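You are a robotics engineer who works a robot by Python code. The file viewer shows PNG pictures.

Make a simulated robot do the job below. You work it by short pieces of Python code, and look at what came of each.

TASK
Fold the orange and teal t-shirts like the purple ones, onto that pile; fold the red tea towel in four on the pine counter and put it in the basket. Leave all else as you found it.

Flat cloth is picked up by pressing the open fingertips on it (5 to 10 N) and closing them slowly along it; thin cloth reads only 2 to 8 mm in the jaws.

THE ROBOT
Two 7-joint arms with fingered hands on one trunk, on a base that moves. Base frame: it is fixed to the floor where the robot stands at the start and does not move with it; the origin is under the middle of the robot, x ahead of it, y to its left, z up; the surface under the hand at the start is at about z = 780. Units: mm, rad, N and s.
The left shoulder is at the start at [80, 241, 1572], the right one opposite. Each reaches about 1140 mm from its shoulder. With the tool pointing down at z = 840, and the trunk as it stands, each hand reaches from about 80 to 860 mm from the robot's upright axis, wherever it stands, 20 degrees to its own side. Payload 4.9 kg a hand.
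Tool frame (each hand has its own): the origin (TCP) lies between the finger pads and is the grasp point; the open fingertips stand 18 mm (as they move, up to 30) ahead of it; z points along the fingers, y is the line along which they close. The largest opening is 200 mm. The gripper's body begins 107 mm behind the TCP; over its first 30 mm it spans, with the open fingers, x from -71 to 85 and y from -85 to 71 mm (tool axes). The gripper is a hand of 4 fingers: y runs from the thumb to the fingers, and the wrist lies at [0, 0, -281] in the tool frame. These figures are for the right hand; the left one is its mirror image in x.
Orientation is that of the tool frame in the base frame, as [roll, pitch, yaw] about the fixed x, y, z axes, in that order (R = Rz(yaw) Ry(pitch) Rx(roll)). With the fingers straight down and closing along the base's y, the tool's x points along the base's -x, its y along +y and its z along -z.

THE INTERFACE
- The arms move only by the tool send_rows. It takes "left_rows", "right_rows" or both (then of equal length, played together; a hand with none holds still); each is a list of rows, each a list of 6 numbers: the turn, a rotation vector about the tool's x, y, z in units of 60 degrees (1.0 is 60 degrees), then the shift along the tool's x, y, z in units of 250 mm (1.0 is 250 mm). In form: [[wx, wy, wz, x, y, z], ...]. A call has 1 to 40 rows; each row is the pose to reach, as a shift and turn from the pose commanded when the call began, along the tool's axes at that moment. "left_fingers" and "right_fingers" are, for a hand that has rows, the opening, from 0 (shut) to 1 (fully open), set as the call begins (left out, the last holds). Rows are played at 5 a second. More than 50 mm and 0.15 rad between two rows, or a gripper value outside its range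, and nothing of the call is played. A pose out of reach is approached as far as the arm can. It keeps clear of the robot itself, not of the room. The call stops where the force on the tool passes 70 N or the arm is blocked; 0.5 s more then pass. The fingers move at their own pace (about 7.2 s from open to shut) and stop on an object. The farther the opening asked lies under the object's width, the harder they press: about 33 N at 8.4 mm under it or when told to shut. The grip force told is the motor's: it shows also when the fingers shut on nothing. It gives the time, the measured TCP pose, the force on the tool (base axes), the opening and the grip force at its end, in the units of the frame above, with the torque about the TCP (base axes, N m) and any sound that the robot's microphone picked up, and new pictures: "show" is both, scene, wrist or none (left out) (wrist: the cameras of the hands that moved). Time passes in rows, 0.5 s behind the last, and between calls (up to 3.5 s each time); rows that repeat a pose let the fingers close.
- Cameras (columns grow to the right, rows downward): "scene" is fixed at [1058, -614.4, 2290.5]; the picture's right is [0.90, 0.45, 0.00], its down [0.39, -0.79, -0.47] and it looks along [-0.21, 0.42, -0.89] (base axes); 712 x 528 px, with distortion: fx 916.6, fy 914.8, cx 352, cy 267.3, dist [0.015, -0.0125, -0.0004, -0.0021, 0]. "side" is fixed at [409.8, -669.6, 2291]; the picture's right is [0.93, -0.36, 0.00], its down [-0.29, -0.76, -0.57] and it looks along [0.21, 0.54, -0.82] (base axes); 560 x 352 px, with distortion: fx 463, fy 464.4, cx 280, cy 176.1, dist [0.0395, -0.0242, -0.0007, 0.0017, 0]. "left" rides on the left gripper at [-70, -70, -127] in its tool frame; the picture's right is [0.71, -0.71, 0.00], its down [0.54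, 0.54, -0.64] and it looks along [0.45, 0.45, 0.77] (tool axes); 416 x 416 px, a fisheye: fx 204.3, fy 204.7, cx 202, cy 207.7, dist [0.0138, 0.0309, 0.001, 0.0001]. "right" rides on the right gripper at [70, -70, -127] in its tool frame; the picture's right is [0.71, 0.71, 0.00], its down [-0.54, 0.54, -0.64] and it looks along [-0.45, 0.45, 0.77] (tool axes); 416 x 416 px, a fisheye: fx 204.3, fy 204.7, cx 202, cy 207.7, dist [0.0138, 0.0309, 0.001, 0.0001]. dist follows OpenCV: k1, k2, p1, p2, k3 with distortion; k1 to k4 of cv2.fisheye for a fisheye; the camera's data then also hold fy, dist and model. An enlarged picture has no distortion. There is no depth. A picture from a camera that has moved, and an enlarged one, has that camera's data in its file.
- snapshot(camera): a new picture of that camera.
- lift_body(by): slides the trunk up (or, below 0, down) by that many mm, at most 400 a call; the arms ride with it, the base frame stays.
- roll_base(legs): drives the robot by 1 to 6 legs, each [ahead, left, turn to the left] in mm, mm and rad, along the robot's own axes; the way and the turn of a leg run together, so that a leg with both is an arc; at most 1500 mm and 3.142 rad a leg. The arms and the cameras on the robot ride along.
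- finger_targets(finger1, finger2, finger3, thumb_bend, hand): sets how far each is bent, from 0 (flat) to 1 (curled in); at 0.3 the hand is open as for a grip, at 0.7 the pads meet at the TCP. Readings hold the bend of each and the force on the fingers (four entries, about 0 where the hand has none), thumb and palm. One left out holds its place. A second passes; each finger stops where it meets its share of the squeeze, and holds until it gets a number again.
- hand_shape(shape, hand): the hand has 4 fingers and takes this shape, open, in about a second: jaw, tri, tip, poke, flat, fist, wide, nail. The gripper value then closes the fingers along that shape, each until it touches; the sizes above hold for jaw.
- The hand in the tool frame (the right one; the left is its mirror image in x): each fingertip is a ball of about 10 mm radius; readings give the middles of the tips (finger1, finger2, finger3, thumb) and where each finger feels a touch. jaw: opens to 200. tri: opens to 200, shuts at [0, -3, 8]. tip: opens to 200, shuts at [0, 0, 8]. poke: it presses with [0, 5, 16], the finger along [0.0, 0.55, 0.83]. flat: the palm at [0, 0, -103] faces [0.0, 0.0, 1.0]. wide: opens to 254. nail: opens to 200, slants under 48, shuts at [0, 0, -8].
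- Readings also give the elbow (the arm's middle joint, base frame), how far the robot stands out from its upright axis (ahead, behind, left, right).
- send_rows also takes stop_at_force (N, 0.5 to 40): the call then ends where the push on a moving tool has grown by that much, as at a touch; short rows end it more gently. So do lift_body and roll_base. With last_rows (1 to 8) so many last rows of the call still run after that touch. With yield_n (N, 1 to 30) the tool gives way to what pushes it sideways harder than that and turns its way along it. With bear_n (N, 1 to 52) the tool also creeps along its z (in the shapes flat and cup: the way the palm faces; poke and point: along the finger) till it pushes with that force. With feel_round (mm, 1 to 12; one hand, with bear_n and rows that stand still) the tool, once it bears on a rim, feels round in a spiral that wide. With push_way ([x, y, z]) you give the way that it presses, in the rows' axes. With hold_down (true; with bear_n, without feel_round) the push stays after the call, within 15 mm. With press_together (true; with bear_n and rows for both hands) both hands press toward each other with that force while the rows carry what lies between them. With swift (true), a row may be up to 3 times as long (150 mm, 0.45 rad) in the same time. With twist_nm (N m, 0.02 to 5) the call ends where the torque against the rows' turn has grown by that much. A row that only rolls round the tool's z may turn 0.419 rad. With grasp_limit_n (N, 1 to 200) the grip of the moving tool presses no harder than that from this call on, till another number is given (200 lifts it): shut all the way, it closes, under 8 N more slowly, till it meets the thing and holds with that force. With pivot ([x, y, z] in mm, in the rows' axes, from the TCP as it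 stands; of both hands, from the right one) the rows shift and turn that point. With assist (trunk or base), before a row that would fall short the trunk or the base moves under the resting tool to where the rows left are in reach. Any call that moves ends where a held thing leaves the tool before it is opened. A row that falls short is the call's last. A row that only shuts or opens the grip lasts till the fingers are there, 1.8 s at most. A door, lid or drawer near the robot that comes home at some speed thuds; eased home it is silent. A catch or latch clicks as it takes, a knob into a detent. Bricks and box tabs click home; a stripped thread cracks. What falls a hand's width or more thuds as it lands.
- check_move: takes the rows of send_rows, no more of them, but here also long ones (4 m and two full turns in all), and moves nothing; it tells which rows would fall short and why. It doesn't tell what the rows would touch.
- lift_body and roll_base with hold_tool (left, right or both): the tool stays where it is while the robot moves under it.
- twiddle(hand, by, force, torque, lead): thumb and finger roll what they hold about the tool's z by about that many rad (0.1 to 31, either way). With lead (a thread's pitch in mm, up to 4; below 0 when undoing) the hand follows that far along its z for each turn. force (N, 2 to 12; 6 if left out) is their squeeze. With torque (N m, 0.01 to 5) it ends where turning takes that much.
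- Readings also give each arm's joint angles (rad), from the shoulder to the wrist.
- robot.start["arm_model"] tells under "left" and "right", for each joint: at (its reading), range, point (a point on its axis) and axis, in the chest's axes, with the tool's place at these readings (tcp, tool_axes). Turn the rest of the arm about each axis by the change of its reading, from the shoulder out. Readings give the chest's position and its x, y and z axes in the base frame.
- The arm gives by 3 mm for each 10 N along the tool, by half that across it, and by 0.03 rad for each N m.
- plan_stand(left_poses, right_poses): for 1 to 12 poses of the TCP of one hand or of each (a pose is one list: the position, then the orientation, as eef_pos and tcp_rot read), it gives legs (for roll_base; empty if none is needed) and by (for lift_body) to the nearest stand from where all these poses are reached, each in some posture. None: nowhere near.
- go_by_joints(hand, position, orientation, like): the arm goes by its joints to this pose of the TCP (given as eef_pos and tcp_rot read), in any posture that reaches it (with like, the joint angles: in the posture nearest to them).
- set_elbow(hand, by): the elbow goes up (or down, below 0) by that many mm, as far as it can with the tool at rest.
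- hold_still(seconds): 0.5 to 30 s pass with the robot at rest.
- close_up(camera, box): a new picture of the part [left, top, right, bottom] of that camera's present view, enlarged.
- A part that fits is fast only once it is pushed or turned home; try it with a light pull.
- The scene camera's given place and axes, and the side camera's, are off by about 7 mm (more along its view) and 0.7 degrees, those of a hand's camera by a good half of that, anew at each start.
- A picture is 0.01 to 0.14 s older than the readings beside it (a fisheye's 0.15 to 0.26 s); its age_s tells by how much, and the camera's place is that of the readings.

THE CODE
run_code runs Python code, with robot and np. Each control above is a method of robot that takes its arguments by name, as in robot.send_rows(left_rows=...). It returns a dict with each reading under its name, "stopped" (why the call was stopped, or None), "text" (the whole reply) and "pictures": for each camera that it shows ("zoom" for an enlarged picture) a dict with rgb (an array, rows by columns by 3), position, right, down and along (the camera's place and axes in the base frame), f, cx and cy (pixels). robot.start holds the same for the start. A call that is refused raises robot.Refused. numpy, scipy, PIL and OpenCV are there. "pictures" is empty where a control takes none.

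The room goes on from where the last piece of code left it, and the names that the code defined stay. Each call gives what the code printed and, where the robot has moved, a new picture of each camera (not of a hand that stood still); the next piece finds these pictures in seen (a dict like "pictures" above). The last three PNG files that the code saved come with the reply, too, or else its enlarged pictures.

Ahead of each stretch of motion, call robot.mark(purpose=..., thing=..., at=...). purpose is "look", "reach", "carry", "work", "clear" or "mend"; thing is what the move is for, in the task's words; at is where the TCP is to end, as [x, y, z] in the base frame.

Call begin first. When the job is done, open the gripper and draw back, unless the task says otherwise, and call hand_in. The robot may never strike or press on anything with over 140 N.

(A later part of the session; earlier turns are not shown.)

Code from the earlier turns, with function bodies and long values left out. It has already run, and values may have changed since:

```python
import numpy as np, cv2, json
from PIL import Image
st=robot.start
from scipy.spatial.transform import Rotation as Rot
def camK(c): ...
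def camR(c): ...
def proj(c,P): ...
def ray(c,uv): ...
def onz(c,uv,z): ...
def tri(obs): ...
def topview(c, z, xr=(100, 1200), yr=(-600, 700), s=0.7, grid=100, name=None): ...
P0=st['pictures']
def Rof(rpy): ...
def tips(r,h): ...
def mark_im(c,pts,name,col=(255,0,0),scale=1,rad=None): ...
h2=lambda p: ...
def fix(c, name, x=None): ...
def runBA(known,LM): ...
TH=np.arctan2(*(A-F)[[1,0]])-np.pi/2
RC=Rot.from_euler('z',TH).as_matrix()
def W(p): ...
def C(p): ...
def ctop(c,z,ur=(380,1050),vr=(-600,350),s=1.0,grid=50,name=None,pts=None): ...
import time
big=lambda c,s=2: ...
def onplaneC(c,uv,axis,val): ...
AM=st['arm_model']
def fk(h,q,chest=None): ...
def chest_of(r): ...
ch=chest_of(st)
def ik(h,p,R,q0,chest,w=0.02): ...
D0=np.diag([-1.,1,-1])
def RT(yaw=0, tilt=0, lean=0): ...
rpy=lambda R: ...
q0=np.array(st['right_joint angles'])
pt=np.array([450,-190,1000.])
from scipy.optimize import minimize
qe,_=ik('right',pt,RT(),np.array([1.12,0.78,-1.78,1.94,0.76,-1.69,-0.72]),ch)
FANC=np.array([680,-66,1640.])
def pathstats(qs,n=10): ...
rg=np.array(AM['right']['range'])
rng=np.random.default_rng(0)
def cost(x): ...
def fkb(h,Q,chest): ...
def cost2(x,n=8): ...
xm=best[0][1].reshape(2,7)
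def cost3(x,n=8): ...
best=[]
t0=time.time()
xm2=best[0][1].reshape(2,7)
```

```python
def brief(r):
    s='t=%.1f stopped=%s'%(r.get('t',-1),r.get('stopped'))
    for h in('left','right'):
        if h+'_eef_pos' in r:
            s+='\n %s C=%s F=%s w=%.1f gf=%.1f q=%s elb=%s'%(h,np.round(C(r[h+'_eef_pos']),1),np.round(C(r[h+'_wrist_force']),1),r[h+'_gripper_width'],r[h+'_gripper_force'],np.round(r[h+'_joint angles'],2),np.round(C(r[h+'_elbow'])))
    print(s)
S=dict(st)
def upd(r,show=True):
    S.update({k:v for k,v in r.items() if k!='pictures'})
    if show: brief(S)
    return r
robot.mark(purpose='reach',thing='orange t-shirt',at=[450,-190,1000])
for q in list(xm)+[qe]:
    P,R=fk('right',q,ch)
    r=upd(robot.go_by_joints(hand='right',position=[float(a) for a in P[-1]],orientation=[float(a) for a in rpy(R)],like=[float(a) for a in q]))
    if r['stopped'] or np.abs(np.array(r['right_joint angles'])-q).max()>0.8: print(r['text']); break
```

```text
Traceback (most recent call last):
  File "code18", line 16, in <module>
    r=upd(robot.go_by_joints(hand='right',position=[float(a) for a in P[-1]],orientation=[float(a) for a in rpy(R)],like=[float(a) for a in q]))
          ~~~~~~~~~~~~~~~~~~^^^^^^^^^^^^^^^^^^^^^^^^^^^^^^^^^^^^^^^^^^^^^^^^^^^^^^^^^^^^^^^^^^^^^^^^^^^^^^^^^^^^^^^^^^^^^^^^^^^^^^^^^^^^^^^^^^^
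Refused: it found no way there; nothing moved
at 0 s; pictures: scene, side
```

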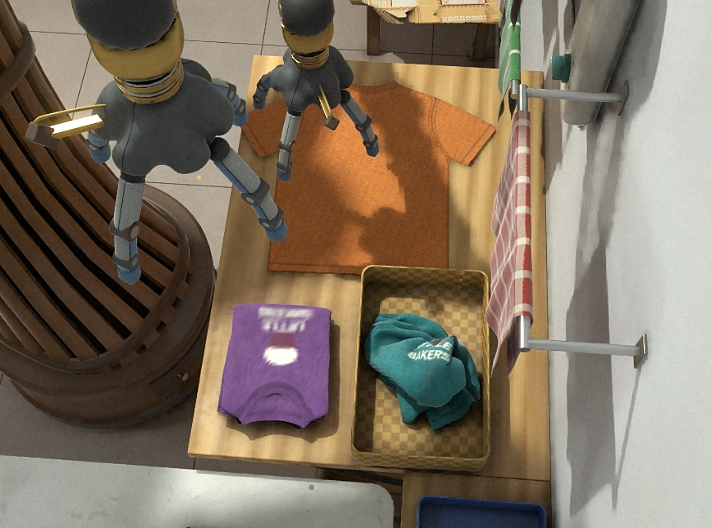

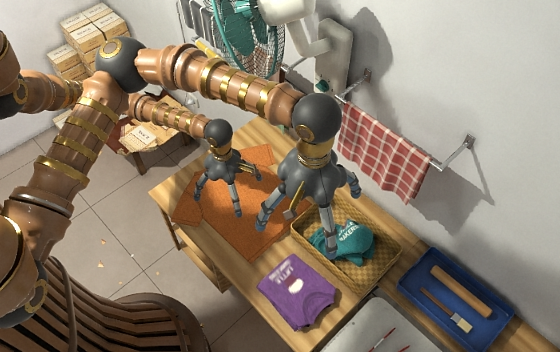

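```python
from scipy.spatial.transform import Slerp
def pose(h):
    return C(S[h+'_eef_pos']),RC.T@Rof(S[h+'_tcp_rot'])
def torow(p0,R0,p,R):
    return [float(a) for a in np.r_[Rot.from_matrix(R0.T@R).as_rotvec()/(np.pi/3),R0.T@(np.asarray(p,float)-p0)/250]]
def spline(keys,n=200):
    # keys: list of (p,R); smooth path through the keys (pchip), returns dense poses and the key parameters
    from scipy.interpolate import PchipInterpolator
    P=np.array([k[0] for k in keys],float); Rs=Rot.from_matrix(np.array([k[1] for k in keys]))
    d=[max(np.linalg.norm(P[i+1]-P[i]),(Rs[i].inv()*Rs[i+1]).magnitude()*300,1e-3) for i in range(len(P)-1)]
    return P,Rs,np.array(d)
def plan(paths,step=40,rstep=0.13,ease=True,smooth=True):
    # paths: {hand:[(p,R),...]} same number of keys per hand; returns {hand:[(p,R)]} synchronised
    from scipy.interpolate import PchipInterpolator, interp1d
    K={h:[pose(h)]+list(v) for h,v in paths.items()}
    seg=[]
    for h,keys in K.items():
        P=np.array([k[0] for k in keys],float); Rs=Rot.from_matrix(np.array([k[1] for k in keys]))
        seg.append([max(np.linalg.norm(P[i+1]-P[i])/step,(Rs[i].inv()*Rs[i+1]).magnitude()/rstep,0.05) for i in range(len(P)-1)])
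    d=np.max(seg,0); T=np.r_[0,np.cumsum(d)]
    n=max(1,int(np.ceil(T[-1])))
    while True:
        s=np.arange(1,n+1)/n
        if ease and n>3: s=0.65*s+0.35*(3*s*s-2*s**3)
        out={};ok=True
        for h,keys in K.items():
            P=np.array([k[0] for k in keys],float); Rs=Rot.from_matrix(np.array([k[1] for k in keys]))
            f=PchipInterpolator(T,P) if smooth else interp1d(T,P,axis=0)
            tt=np.minimum(s*T[-1],T[-1]); pp=f(tt); rr=Slerp(T,Rs)(tt)
            allp=np.r_[P[:1],pp]; allr=Rot.concatenate([Rs[0],rr])
            if np.linalg.norm(np.diff(allp,axis=0),axis=1).max()>min(48,step*1.25) or (allr[:-1].inv()*allr[1:]).magnitude().max()>0.146: ok=False
            out[h]=list(zip(pp,rr.as_matrix()))
        if ok: return out
        n+=1
def mkrows(pl,base=None):
    return {h+'_rows':[torow(*(base[h] if base else pose(h)),p,R) for p,R in v] for h,v in pl.items()}
def check(paths,**k):
    pl=plan(paths,**k); rows=mkrows(pl); n=len(next(iter(rows.values())))
    if n>40: rows={a:b[1::2] for a,b in rows.items()}
    print(n,'rows:',robot.check_move(**rows)['text'])
def go(paths,fing=None,step=40,rstep=0.13,hold=0,ease=True,smooth=True,show=True,**kw):
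    pl=plan(paths,step,rstep,ease,smooth)
    for h in pl: pl[h]=pl[h]+[pl[h][-1]]*hold
    n=len(next(iter(pl.values()))); base=None
    for i in range(0,n,40):
        part={h:v[i:i+40] for h,v in pl.items()}
        a=mkrows(part,base)
        if fing and i==0:
            for h,w in fing.items(): a[h+'_fingers']=float(w)/200
        r=upd(robot.send_rows(**a,**kw),False)
        if r['stopped']: break
        base={h:v[-1] for h,v in part.items()}
    if show: print(n,'rows');brief(S)
    return r
def mark(purpose,thing,p): robot.mark(purpose=purpose,thing=thing,at=[float(round(a)) for a in W(p)])
Rb=RC.T@D0
check({'right':[(C([450,-190,1000]),Rb)]})
check({'right':[(C([500,-400,1100]),Rb)]})
check({'right':[(C([350,-500,1100]),Rb)]})
```

```text
13 rows: every row is in reach
right fingertips at the last pose, as now bent (base frame): [[340.0, -191.0, 992.0], [449.0, -82.0, 993.0], [558.0, -191.0, 993.0], [449.0, -301.0, 992.0]]
11 rows: every row is in reach
right fingertips at the last pose, as now bent (base frame): [[390.0, -401.0, 1092.0], [499.0, -292.0, 1092.0], [608.0, -401.0, 1092.0], [499.0, -511.0, 1092.0]]
14 rows: every row is in reach
right fingertips at the last pose, as now bent (base frame): [[240.0, -501.0, 1092.0], [349.0, -392.0, 1092.0], [458.0, -501.0, 1092.0], [349.0, -611.0, 1092.0]]
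at 0 s; pictures: scene, side
```

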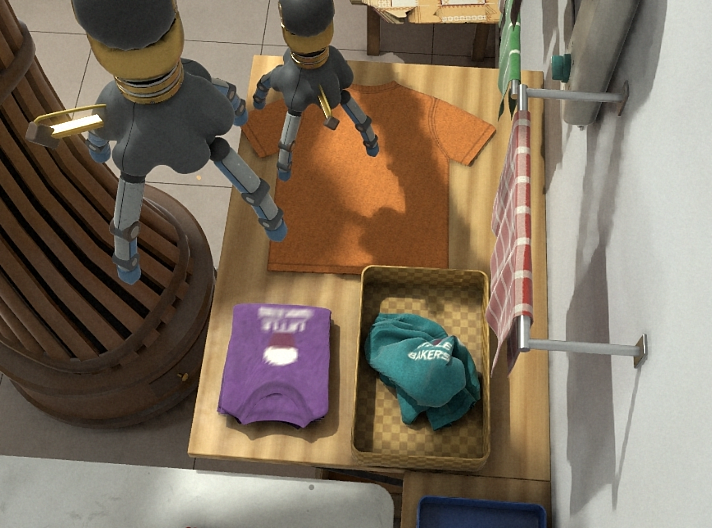

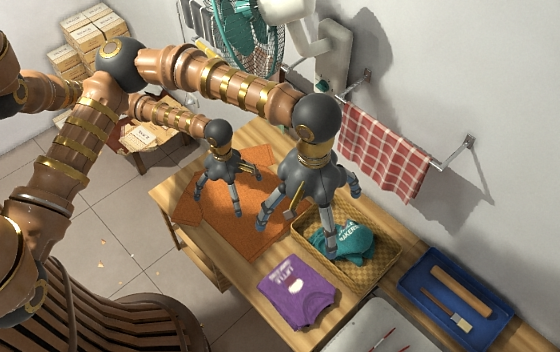

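```python
def gbj(h,p,R,like=None):
    try:
        a=dict(hand=h,position=[float(x) for x in W(p)],orientation=[float(x) for x in rpy(RC@R)])
        if like is not None: a['like']=[float(x) for x in like]
        r=upd(robot.go_by_joints(**a)); return r
    except robot.Refused as e:
        print('refused',e); return None
r=gbj('right',C(pt),Rb,qe)
```

```text
t=14.5 stopped=None
 left C=[587.2 -15.6 985.3] F=[-1.  -0.4  0.7] w=199.9 gf=0.1 q=[ 1.12  0.78 -1.78  1.93  0.76 -1.69  2.42] elb=[ 422.  368. 1248.]
 right C=[ 343.9 -347.2  999.7] F=[-1.4 -2.3  1.5] w=199.9 gf=0.1 q=[ 1.28  0.8  -2.    2.18  0.72 -1.73 -0.55] elb=[ -12. -563. 1248.]
at 14 s; pictures: scene, right, side
```

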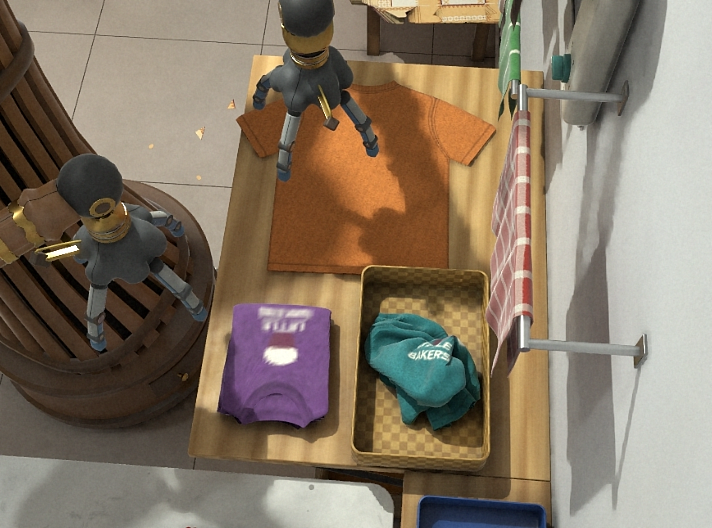

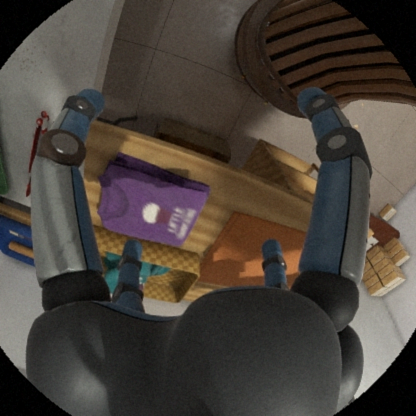

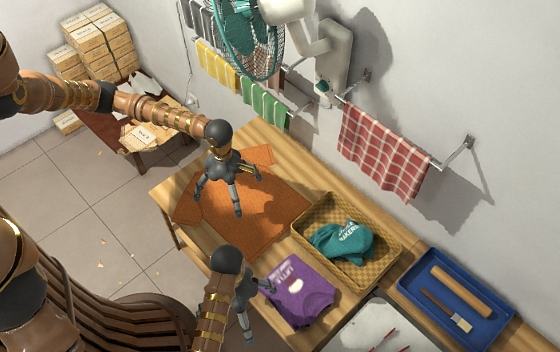

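```python
zp=robot.close_up(camera='right',box=[90,140,220,260])['pictures']['zoom']
Image.fromarray(big(zp,2)).save('a.png')
zg=robot.close_up(camera='side',box=[190,20,350,170])['pictures']['zoom']
Image.fromarray(big(zg,2)).save('b.png')
zc=robot.close_up(camera='scene',box=[40,150,260,370])['pictures']['zoom']
mark_im(fix(zc,'scene'),tips(S,'right'),'c.png',rad=10,scale=2)
```

```text
at 14 s; pictures: a.png, b.png, c.png
```

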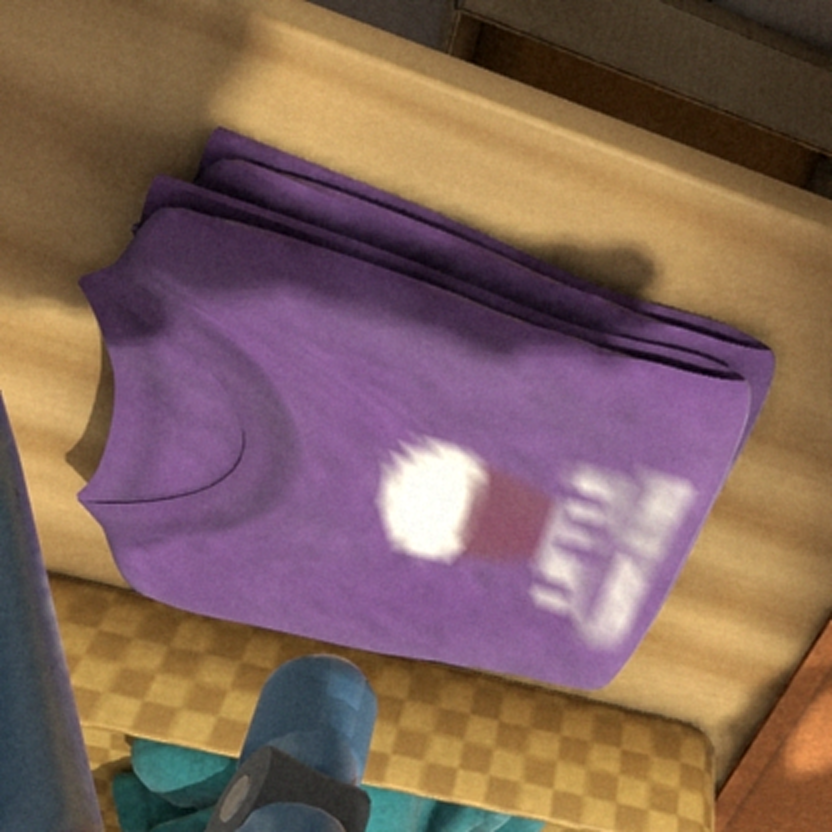

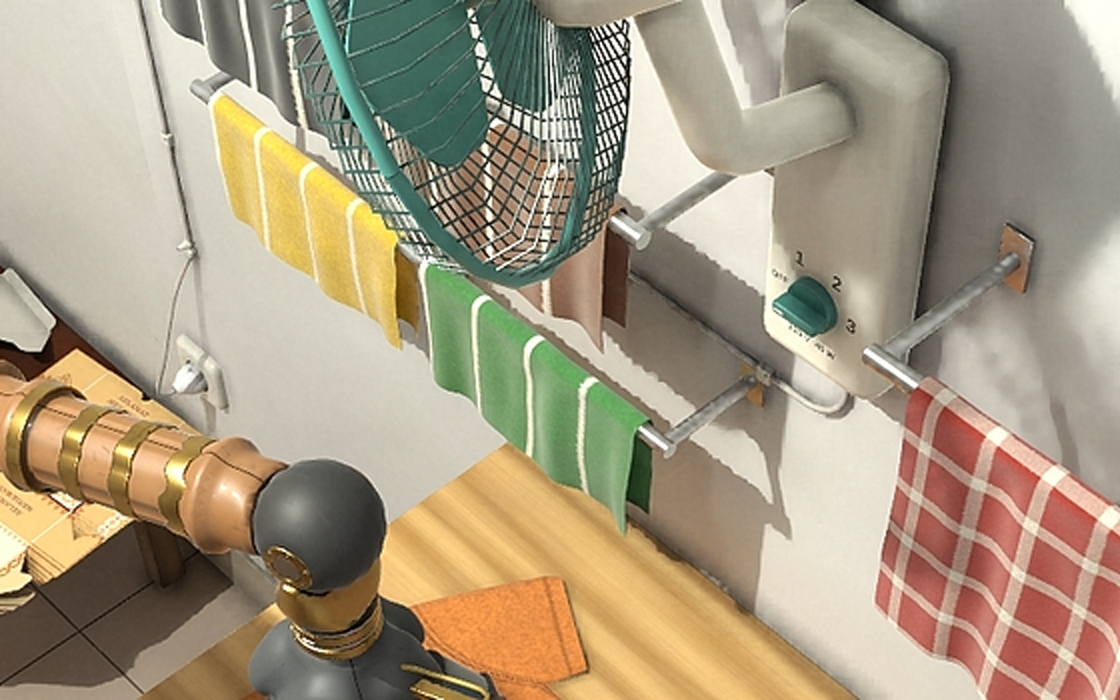

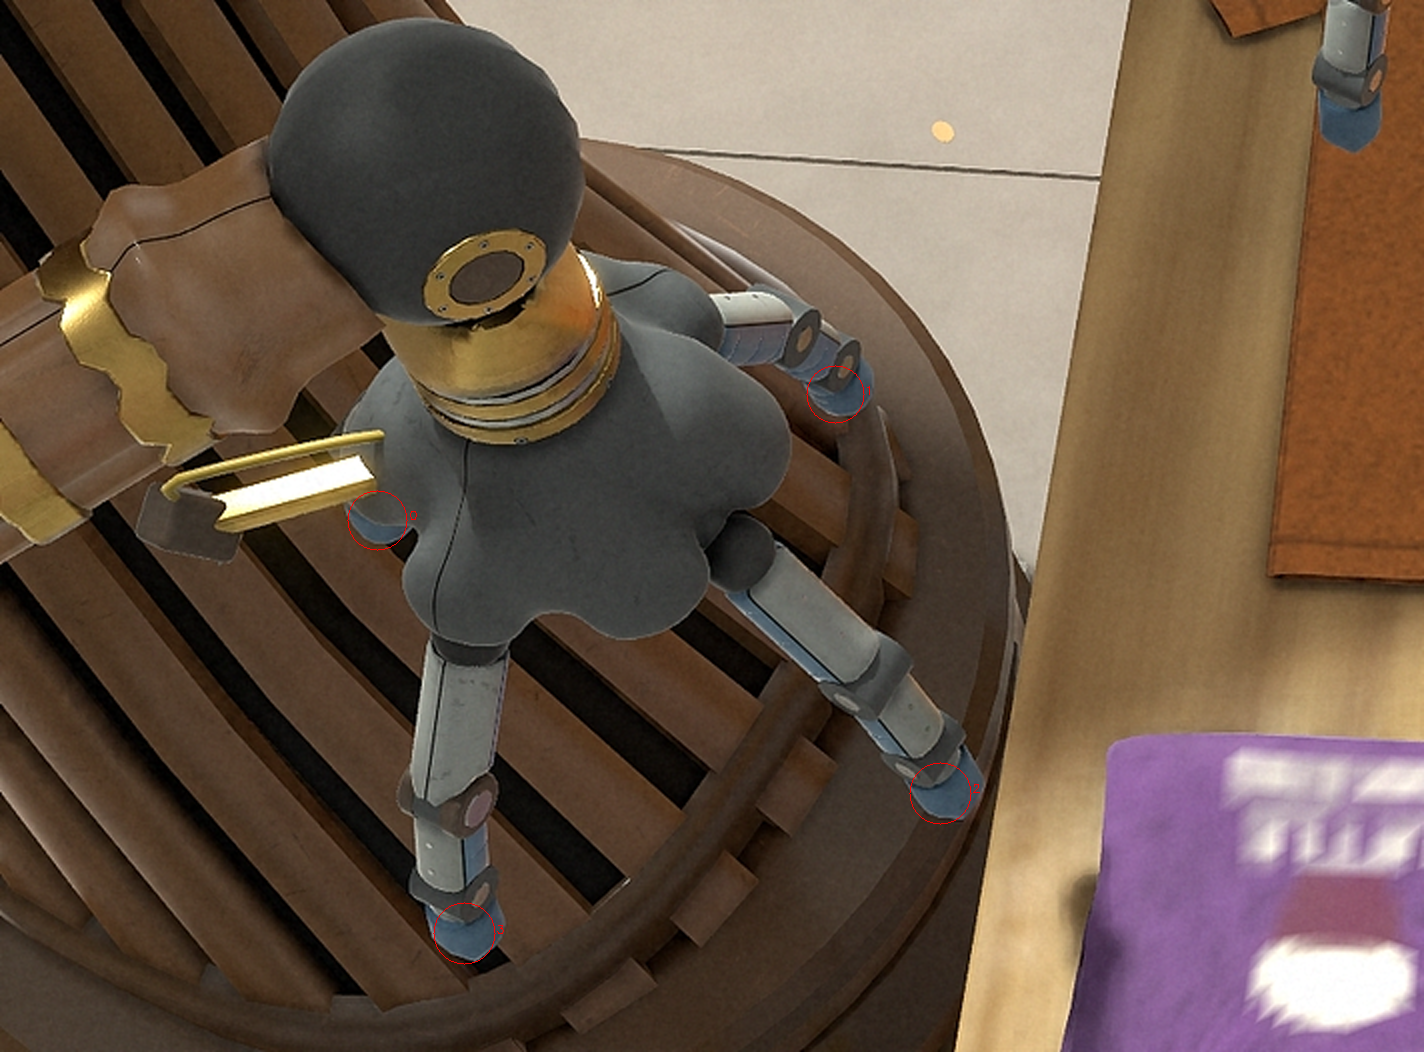

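```python
mark('reach','orange t-shirt',[520,-185,900])
upd(robot.roll_base(legs=[[66,12,float(TH+0.002)]]))
upd(robot.lift_body(by=-90))
upd(robot.hand_shape(shape='tip',hand='right'),False)
r=upd(robot.hand_shape(shape='tip',hand='left'))
print(r['text'])
```

```text
t=16.4 stopped=None
 left C=[614.4 211.  985.4] F=[ 0.8 -1.1  1. ] w=199.9 gf=0.0 q=[ 1.12  0.78 -1.77  1.93  0.76 -1.69  2.42] elb=[ 315.  501. 1248.]
 right C=[ 517.8 -189.1 1000.1] F=[ 1.  -2.9  1. ] w=199.9 gf=0.0 q=[ 1.28  0.8  -2.    2.18  0.72 -1.73 -0.56] elb=[ 274. -525. 1248.]
t=18.1 stopped=None
 left C=[614.2 210.4 896.1] F=[ 0.9 -2.8 -0.1] w=199.9 gf=0.0 q=[ 1.12  0.78 -1.78  1.93  0.77 -1.69  2.42] elb=[ 315.  501. 1159.]
 right C=[ 517.6 -189.4  910.6] F=[-1.1 -0.6  0.6] w=199.9 gf=0.1 q=[ 1.28  0.8  -2.    2.18  0.72 -1.73 -0.56] elb=[ 274. -525. 1158.]
t=19.9 stopped=None
 left C=[614.3 210.3 895.6] F=[ 0.7 -2.7  0. ] w=199.9 gf=0.0 q=[ 1.12  0.78 -1.78  1.93  0.77 -1.69  2.42] elb=[ 315.  501. 1158.]
 right C=[ 517.8 -189.5  910.1] F=[-1.1 -0.8  0.6] w=199.6 gf=0.0 q=[ 1.28  0.8  -2.    2.18  0.72 -1.73 -0.56] elb=[ 274. -525. 1158.]
t: 19.9
left_eef_pos: [487.5, 428.8, 895.6]
left_tcp_rot: [-3.142, -0.002, -2.745]
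left_wrist_force: [1.7, -2.2, 0.0]
left_wrist_torque: [0.42, 0.25, -0.17]
left_gripper_width: 199.9
left_gripper_force: 0.0
left_shape: tip
left_bend: [0.0, 0.3, 0.0, 0.3]
left_finger forces: [0.0, 0.0, 0.1, 0.0, 0.0, 0.1]
left_fingertips: [[-142.9, 0.5, -9.8], [0.2, 110.4, 7.2], [143.3, 0.5, -11.2], [-0.2, -109.6, 7.7]]
left_joint angles: [1.119, 0.778, -1.775, 1.93, 0.766, -1.688, 2.417]
left_elbow: [100.0, 583.0, 1158.0]
right_eef_pos: [550.9, 22.5, 910.1]
right_tcp_rot: [3.14, 0.0, -2.751]
right_wrist_force: [-0.7, -1.2, 0.6]
right_wrist_torque: [0.24, -0.1, 0.0]
right_gripper_width: 199.6
right_gripper_force: 0.0
right_shape: tip
right_bend: [0.0, 0.3, 0.0, 0.3]
right_finger forces: [0.1, 0.1, 0.1, 0.1, 0.1, 0.0]
right_fingertips: [[146.3, 0.2, -13.5], [-0.1, 109.3, 7.7], [-146.3, 0.1, -13.4], [0.0, -109.8, 8.3]]
right_joint angles: [1.278, 0.798, -2.002, 2.183, 0.717, -1.726, -0.555]
right_elbow: [454.0, -381.0, 1158.0]
trunk travel left (down, up): [-500.0, 340.0]
robot x, y, heading: [63.9, 23.1, 0.394]
stands out: [700.0, 300.0, 590.0, 620.0]
chest position: [66.0, 24.6, 1482.8]
chest axes: [[0.9224, 0.3863, -0.0024], [-0.3863, 0.9224, 0.001], [0.0026, 0.0, 1.0]]
at 20 s; pictures: scene, right, left, side
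```

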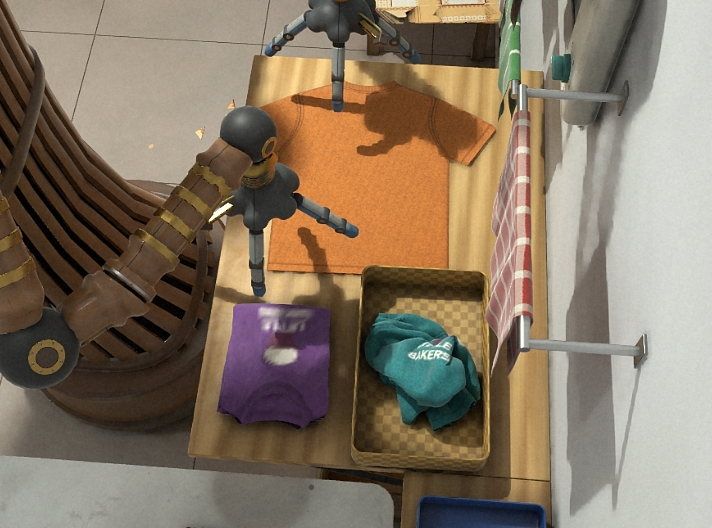

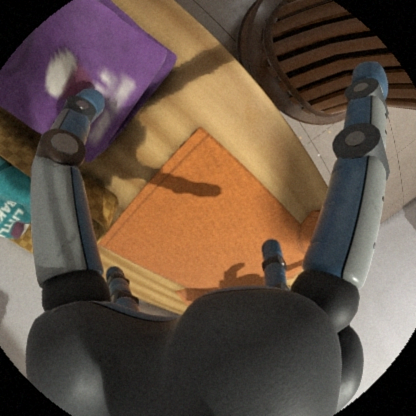

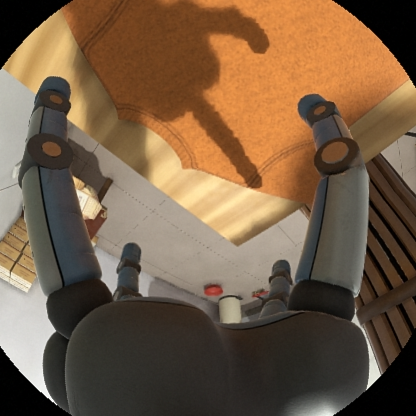

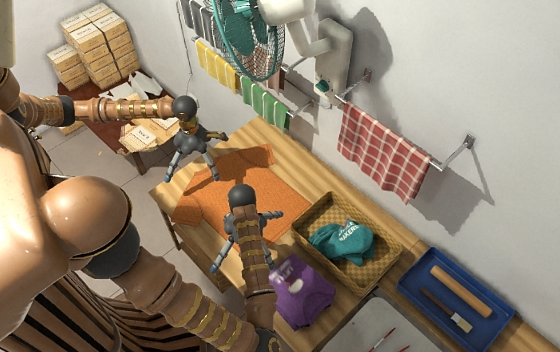

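```python
mark('reach','orange t-shirt near hem corner and sleeve',[520,-158,825])
paths={'left':[([530,170,875],RT(-90)),([450,116,825],RT(-180))],'right':[([519,-176,870],RT(0)),([520,-158,825],RT(0))]}
check(paths)
r=go(paths,fing={'left':46,'right':46},hold=2)
print(S['left_fingertips'],S['right_fingertips'],S['left_bend'],S['right_bend'])
```

```text
26 rows: left hand would fall short: row 26 (row 26: joint 1, 7 at its end (1 is at the shoulder); short by 4.0 mm and 2.409 rad; another posture of the arm reaches the last pose; with assist the robot looks for a place from which the rows are in reach)
left fingertips at the last pose, as now bent (base frame): [[238.0, 225.0, 835.0], [412.0, 178.0, 818.0], [502.0, 334.0, 835.0], [328.0, 381.0, 817.0]]
right fingertips at the last pose, as now bent (base frame): [[406.0, -3.0, 838.0], [499.0, 154.0, 817.0], [675.0, 109.0, 838.0], [583.0, -48.0, 817.0]]
28 rows
t=26.3 stopped=None
 left C=[449.3 117.3 825.7] F=[-0.6 -2.1  1.3] w=45.0 gf=0.1 q=[ 0.63  1.28 -2.42  2.11  0.8  -1.09  0.24] elb=[ 499.  468. 1325.]
 right C=[ 519.7 -156.7  824.7] F=[-1.3 -2.6  0.4] w=45.3 gf=0.1 q=[ 1.23  0.73 -2.09  2.    0.61 -1.58 -0.56] elb=[ 277. -494. 1134.]
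[[-145.8, -0.4, -13.3], [0.8, 32.0, 7.1], [145.3, 0.1, -13.2], [0.0, -32.6, 7.3]] [[145.6, 0.4, -13.7], [-0.6, 32.0, 8.2], [-142.1, -0.4, -10.2], [0.5, -33.0, 7.7]] [0.0, 0.61, 0.0, 0.61] [0.0, 0.61, 0.0, 0.61]
at 26 s; pictures: scene, right, left, side
```

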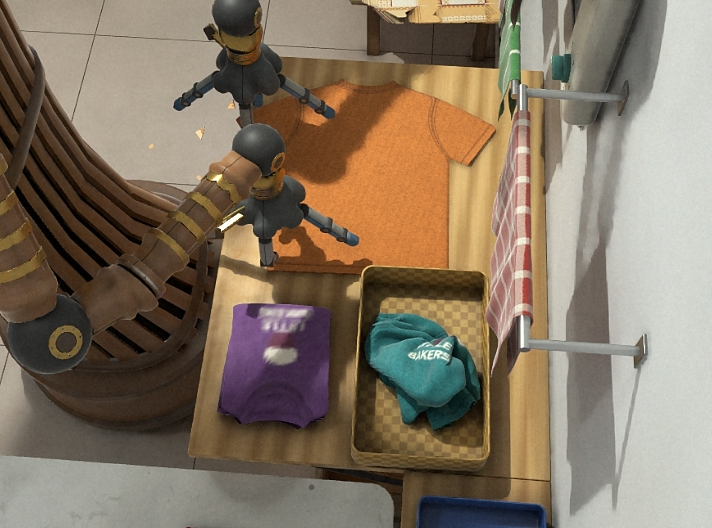

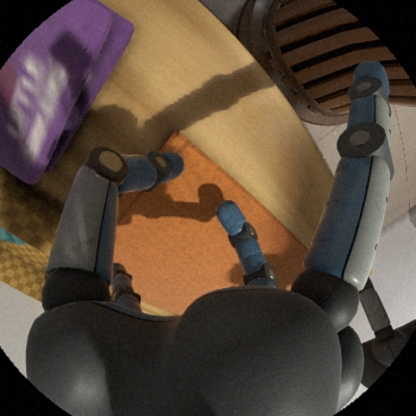

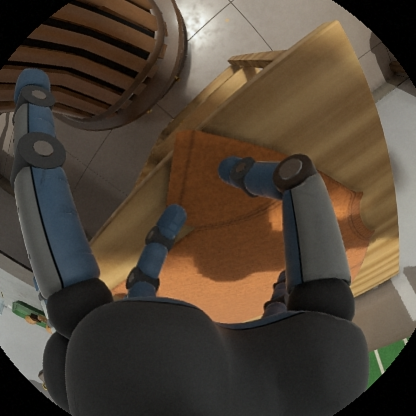

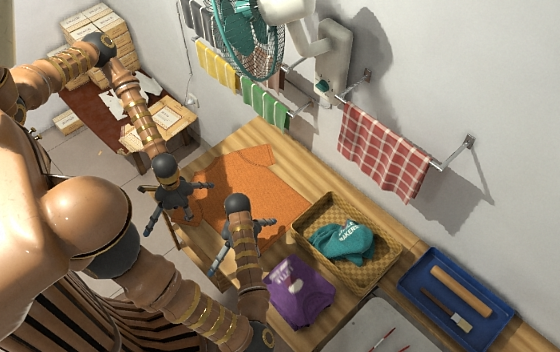

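```python
def ctips(h): return C(tips(S,h))
def handtop(h,z=783,half=110,s=3.5,name=None,c=None,ctr=None,pts=None):
    c=c or robot.snapshot(camera=h)['pictures'][h]
    p=pose(h)[0] if ctr is None else ctr
    return ctop(fix(c,h),z,ur=(round(p[0]-half),round(p[0]+half)),vr=(round(p[1]-half),round(p[1]+half)),s=s,grid=20,name=name,pts=ctips(h) if pts is None else pts)
a=handtop('left',c=seen['left']);b=handtop('right',c=seen['right']);Image.fromarray(np.hstack([a,b])).save('a.png')
```

```text
at 26 s; pictures: a.png
```

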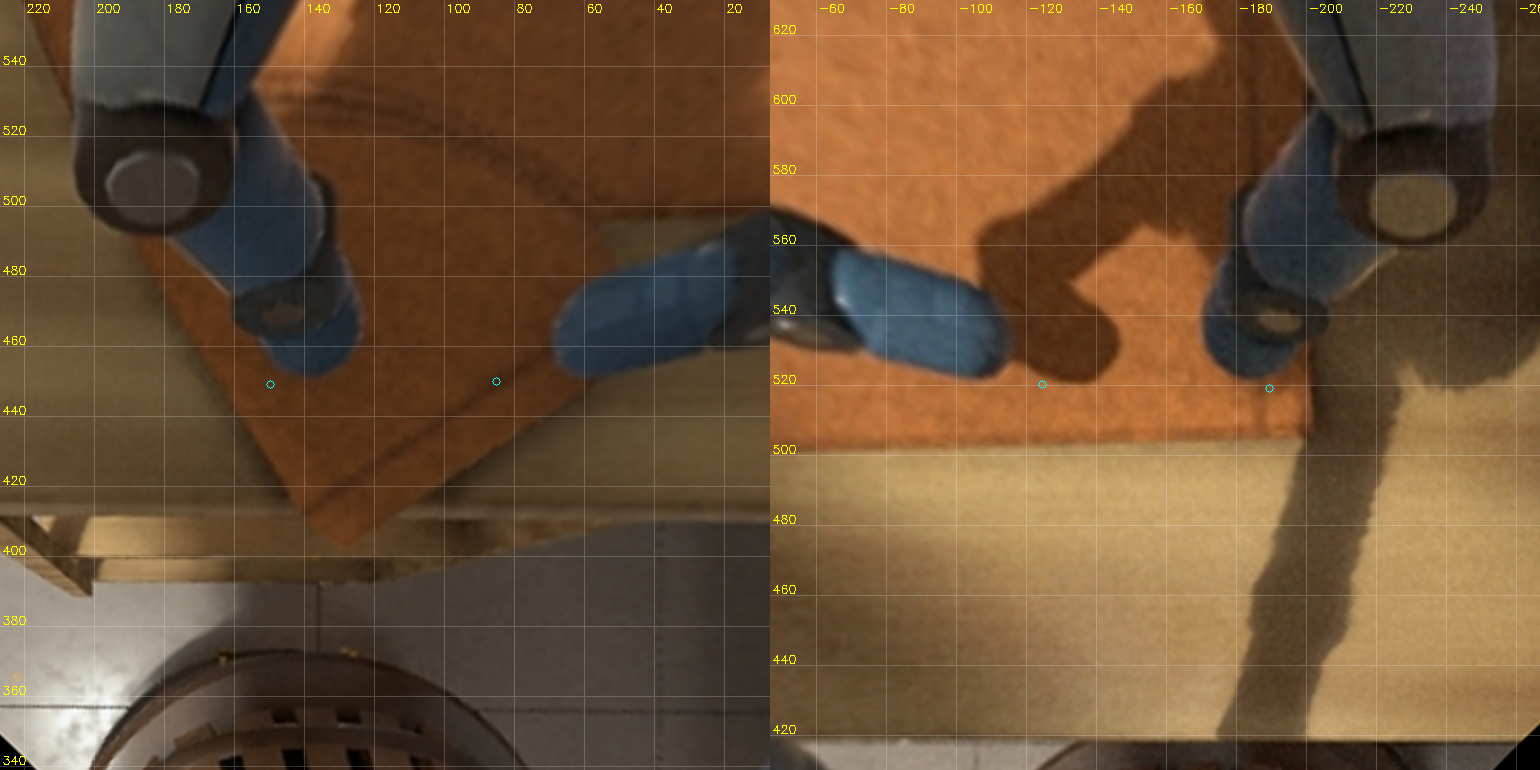

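```python
go({'left':[([447,113,808],RT(-180))],'right':[([516,-158,808],RT(0))]},step=9)
Z=[0.]*6
r=upd(robot.send_rows(left_rows=[Z]*6,right_rows=[Z]*6,bear_n=7))
print(r['text'])
```

```text
3 rows
t=27.3 stopped=None
 left C=[446.5 112.6 807.7] F=[ 1.5 -3.2  1.5] w=45.0 gf=0.2 q=[ 0.61  1.25 -2.43  2.07  0.78 -1.07  0.25] elb=[ 500.  458. 1314.]
 right C=[ 516.  -158.2  808.1] F=[ 1.7 -1.6  3.3] w=45.3 gf=0.1 q=[ 1.24  0.72 -2.12  1.98  0.6  -1.55 -0.56] elb=[ 274. -494. 1134.]
t=29.1 stopped=None
 left C=[446.7 112.6 800. ] F=[ 0.2 -0.8  4.4] w=46.2 gf=0.2 q=[ 0.61  1.24 -2.44  2.05  0.77 -1.06  0.24] elb=[ 498.  457. 1309.]
 right C=[ 516.3 -158.5  804.9] F=[ 0.4 -2.2  4.2] w=45.3 gf=0.0 q=[ 1.24  0.72 -2.12  1.97  0.6  -1.54 -0.56] elb=[ 274. -493. 1133.]
t: 29.1
left_eef_pos: [369.9, 274.6, 800.0]
left_tcp_rot: [3.14, 0.0, 0.388]
left_wrist_force: [0.5, -0.7, 4.4]
left_mean force: [1.34, -1.32, 1.87]
left_wrist_torque: [0.3, 0.05, -0.22]
left_gripper_width: 46.2
left_gripper_force: 0.2
left_shape: tip
left_bend: [0.0, 0.61, 0.0, 0.61]
left_finger forces: [0.1, 0.0, 0.1, 0.0, 0.1, 0.1]
left_fingertips: [[-145.8, -0.4, -13.3], [0.8, 32.0, 7.1], [145.3, 0.1, -13.2], [0.0, -32.6, 7.3]]
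left_joint angles: [0.609, 1.243, -2.44, 2.054, 0.773, -1.056, 0.239]
left_elbow: [286.0, 612.0, 1309.0]
right_eef_pos: [537.7, 50.6, 804.9]
right_tcp_rot: [3.14, 0.0, -2.751]
right_wrist_force: [1.2, -1.9, 4.2]
right_mean force: [1.94, -1.81, 3.99]
right_wrist_torque: [0.31, 0.37, 0.04]
right_gripper_width: 45.3
right_gripper_force: 0.0
right_shape: tip
right_bend: [0.0, 0.61, 0.0, 0.61]
right_finger forces: [0.0, 0.0, 0.0, 0.1, 0.0, 0.0]
right_fingertips: [[145.6, 0.4, -13.7], [-0.6, 32.0, 8.2], [-142.1, -0.4, -10.2], [0.5, -33.0, 7.7]]
right_joint angles: [1.237, 0.721, -2.124, 1.969, 0.595, -1.539, -0.564]
right_elbow: [441.0, -351.0, 1133.0]
left joints allow a turn about the tool's z of: [3.491, -3.84]
right joints allow a turn about the tool's z of: [4.014, -3.142]
trunk travel left (down, up): [-500.0, 340.0]
robot x, y, heading: [63.9, 23.1, 0.394]
stands out: [600.0, 300.0, 540.0, 580.0]
chest position: [66.2, 24.4, 1483.6]
chest axes: [[0.9224, 0.3863, -0.0024], [-0.3863, 0.9224, 0.0011], [0.0027, -0.0001, 1.0]]
at 29 s; pictures: scene, right, left, side
```

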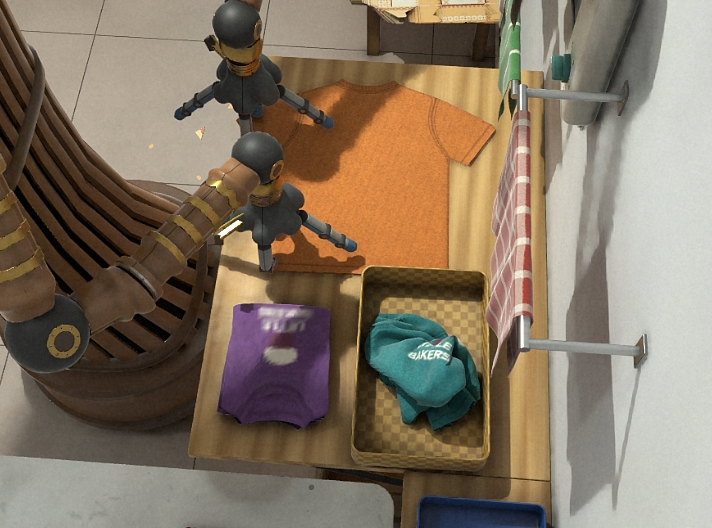

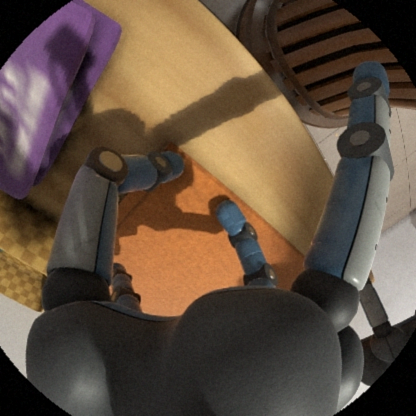

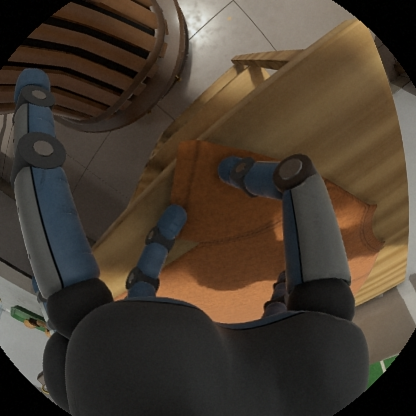

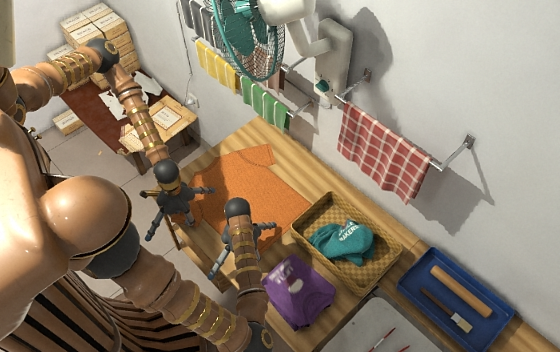

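```python
def ff(): print(' ff',S['left_finger forces'],S['right_finger forces'],'tips',[S[h+'_fingertips'][i] for h in('left','right') for i in(1,3)])
r=go({'left':[([447,113,796],RT(-180))],'right':[([516,-158,796],RT(0))]},step=4,ease=False);ff()
print({k:v for k,v in r.items() if 'touch' in k or 'feel' in k})
```

```text
3 rows
t=30.2 stopped=None
 left C=[447.2 112.6 799.4] F=[ 0.3 -1.1 14.1] w=46.5 gf=0.0 q=[ 0.61  1.24 -2.44  2.05  0.77 -1.05  0.24] elb=[ 497.  458. 1308.]
 right C=[ 516.  -158.2  799.7] F=[-1.8 -2.4 13.7] w=46.5 gf=0.0 q=[ 1.24  0.72 -2.13  1.96  0.59 -1.53 -0.56] elb=[ 274. -492. 1133.]
 ff [0.1, 0.0, 0.0, 0.0, 0.0, 0.0] [0.0, 0.0, 0.0, 0.0, 0.0, 0.0] tips [[0.1, 32.0, 7.0], [-0.4, -31.4, 7.9], [-0.6, 32.0, 8.2], [0.6, -32.9, 8.2]]
{}
at 30 s; pictures: scene, right, side
```

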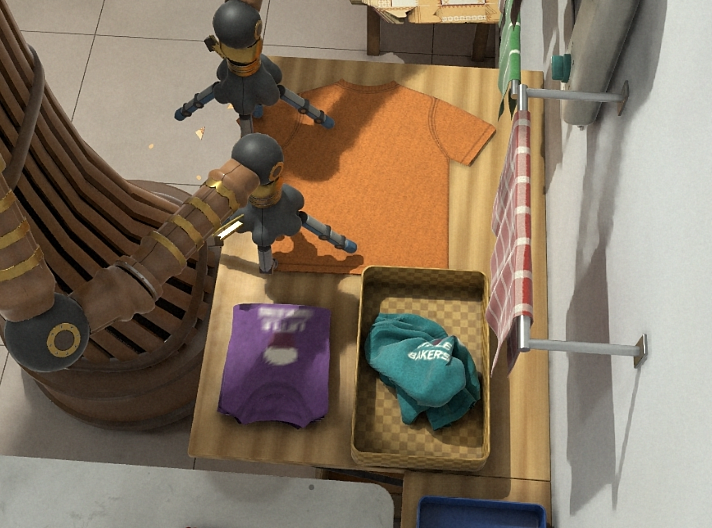

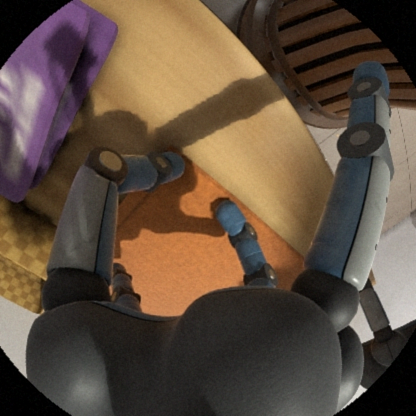

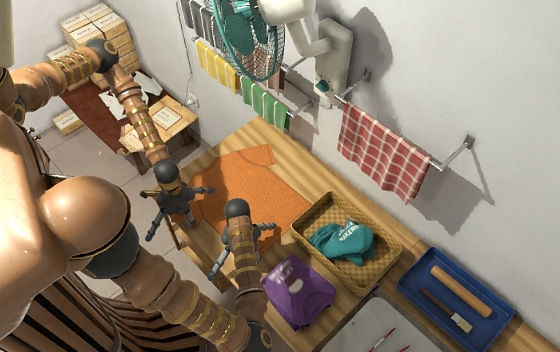

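```python
CMD={'left':(np.array([447,113,796.]),RT(-180)),'right':(np.array([516,-158,796.]),RT(0))}
CONT={'left':True,'right':True}
def mpose(h): return C(S[h+'_eef_pos']),RC.T@Rof(S[h+'_tcp_rot'])
def pose(h):
    p,R=mpose(h)
    if CONT[h] and np.linalg.norm(CMD[h][0]-p)<12: return CMD[h]
    return p,R
def play(pl,fing=None,contact=False,show=True,**kw):
    n=len(next(iter(pl.values()))); base=None
    for i in range(0,n,40):
        part={h:v[i:i+40] for h,v in pl.items()}
        a=mkrows(part,base)
        if fing and i==0:
            for h,w in fing.items(): a[h+'_fingers']=float(w)/200
        r=upd(robot.send_rows(**a,**kw),False)
        if r['stopped']: break
        base={h:v[-1] for h,v in part.items()}
    for h,v in pl.items():
        CMD[h]=(np.array(v[-1][0],float),v[-1][1]); CONT[h]=bool(contact) and not r['stopped']
    if show: print(n,'rows');brief(S)
    return r
def go(paths,fing=None,step=40,rstep=0.13,hold=0,ease=True,smooth=True,show=True,contact=False,**kw):
    pl=plan(paths,step,rstep,ease,smooth)
    for h in pl: pl[h]=pl[h]+[pl[h][-1]]*hold
    return play(pl,fing,contact,show,**kw)
def pinch(shifts,w0,zc=None,extra=3,w1=0):
    n=int(np.ceil((w0-w1)/28/0.2)); pl={}
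    for h,d in shifts.items():
        p,R=pose(h); p=p.copy()
        if zc is not None: p[2]=zc[h] if isinstance(zc,dict) else zc
        pl[h]=[(p+np.array(d,float)*min(1,(i+1)/n),R) for i in range(n+extra)]
    return play(pl,fing={h:w1 for h in shifts},contact=True)
mark('work','orange t-shirt: pinch the near side',[516,-138,798])
r=pinch({'left':[0,-18,0],'right':[0,20,0]},46,zc=797);ff()
def zoomhand(h,box=(130,110,290,270)): return robot.close_up(camera=h,box=list(box))['pictures']['zoom']
a=zoomhand('left');b=zoomhand('right');Image.fromarray(np.hstack([big(a),big(b)])).save('a.png')
```

```text
12 rows
t=33.1 stopped=None
 left C=[447.7  95.9 799.3] F=[-0.   2.1 11.7] w=1.9 gf=33.1 q=[ 0.58  1.22 -2.41  2.04  0.79 -1.08  0.25] elb=[ 502.  444. 1301.]
 right C=[ 516.6 -139.1  800.3] F=[-0.9 -4.3 12.9] w=0.0 gf=32.9 q=[ 1.19  0.69 -2.11  1.95  0.58 -1.55 -0.54] elb=[ 281. -478. 1126.]
 ff [0.1, 0.0, 0.1, 0.1, 0.0, 0.0] [0.1, 0.1, 0.0, 0.0, 0.0, 0.0] tips [[-0.5, 9.8, 7.1], [0.6, -8.9, 8.4], [-0.3, 10.3, 8.5], [0.3, -8.5, 8.0]]
at 33 s; pictures: scene, right, left, side, a.png
```

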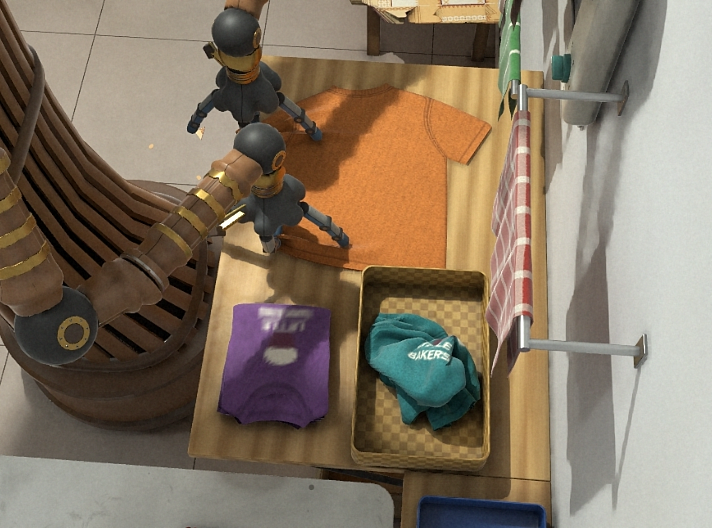

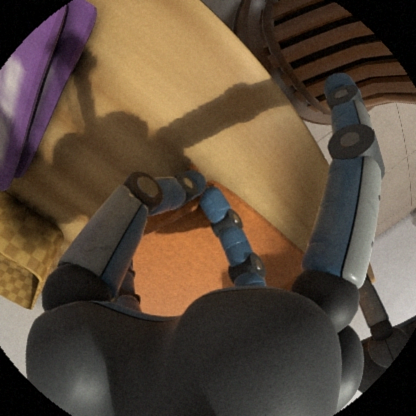

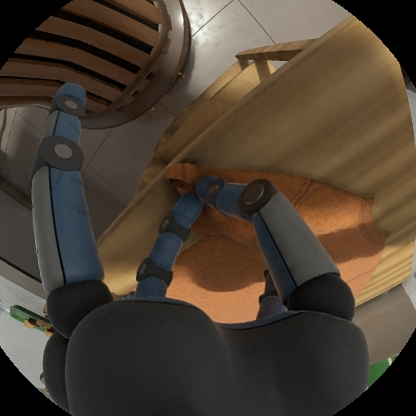

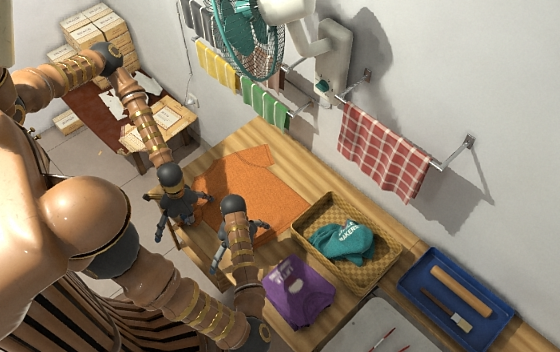

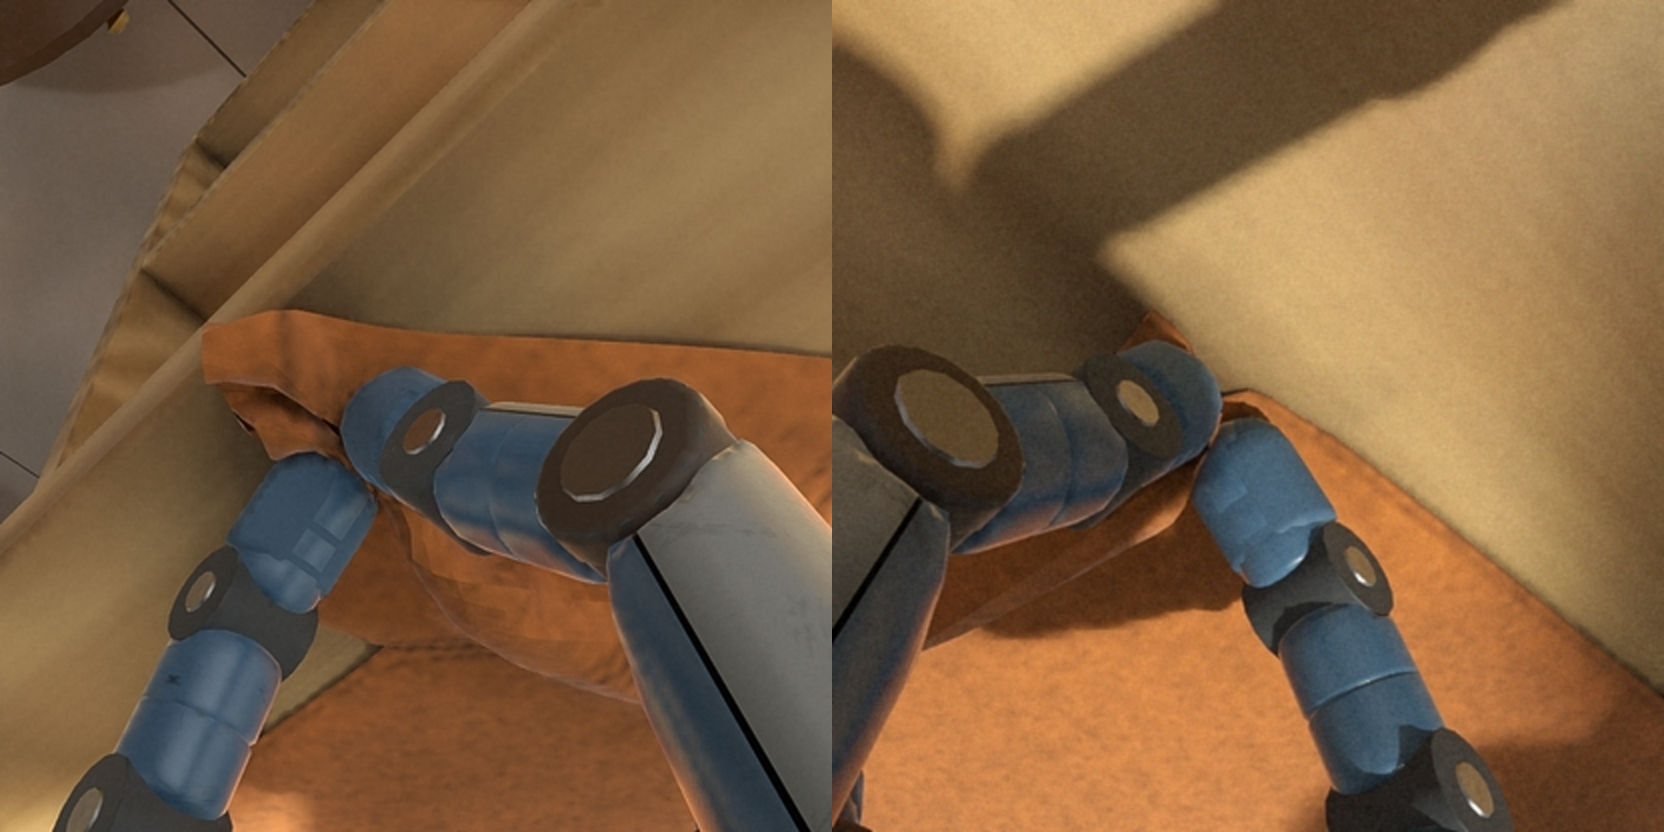

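```python
print(S['left_fingertips'],S['right_fingertips'],S['left_bend'],S['right_bend'])
def szoom(cam,ur,vr,z=783):
    c=fix(P0[cam],cam); uv=proj(c,W([[u,v,zz] for u in ur for v in vr for zz in (z,z+20)]))
    H,Wd=c['rgb'].shape[:2]
    box=[max(0,int(uv[:,0].min())),max(0,int(uv[:,1].min())),min(Wd,int(uv[:,0].max())),min(H,int(uv[:,1].max()))]
    return fix(robot.close_up(camera=cam,box=box)['pictures']['zoom'],cam)
def views(ur=(400,960),vr=(-260,320),z=783,s=1.6,cams=('scene','side'),pts=None,grid=50,name='v.png'):
    global VZ
    VZ={c:szoom(c,ur,vr,z) for c in cams}
    ims=[ctop(VZ[c],z,ur,vr,s,grid,pts=pts) for c in cams]
    Image.fromarray(np.hstack(ims)).save(name)
views(s=1.5)
```

```text
[[-126.6, -0.5, 1.3], [-0.5, 9.8, 7.1], [125.7, 0.5, 2.4], [0.6, -8.9, 8.4]] [[129.2, 0.4, 0.1], [-0.3, 10.3, 8.5], [-128.9, -0.3, -0.9], [0.3, -8.5, 8.0]] [0.19, 0.7, 0.19, 0.7] [0.17, 0.7, 0.17, 0.7]
at 34 s; pictures: v.png
```

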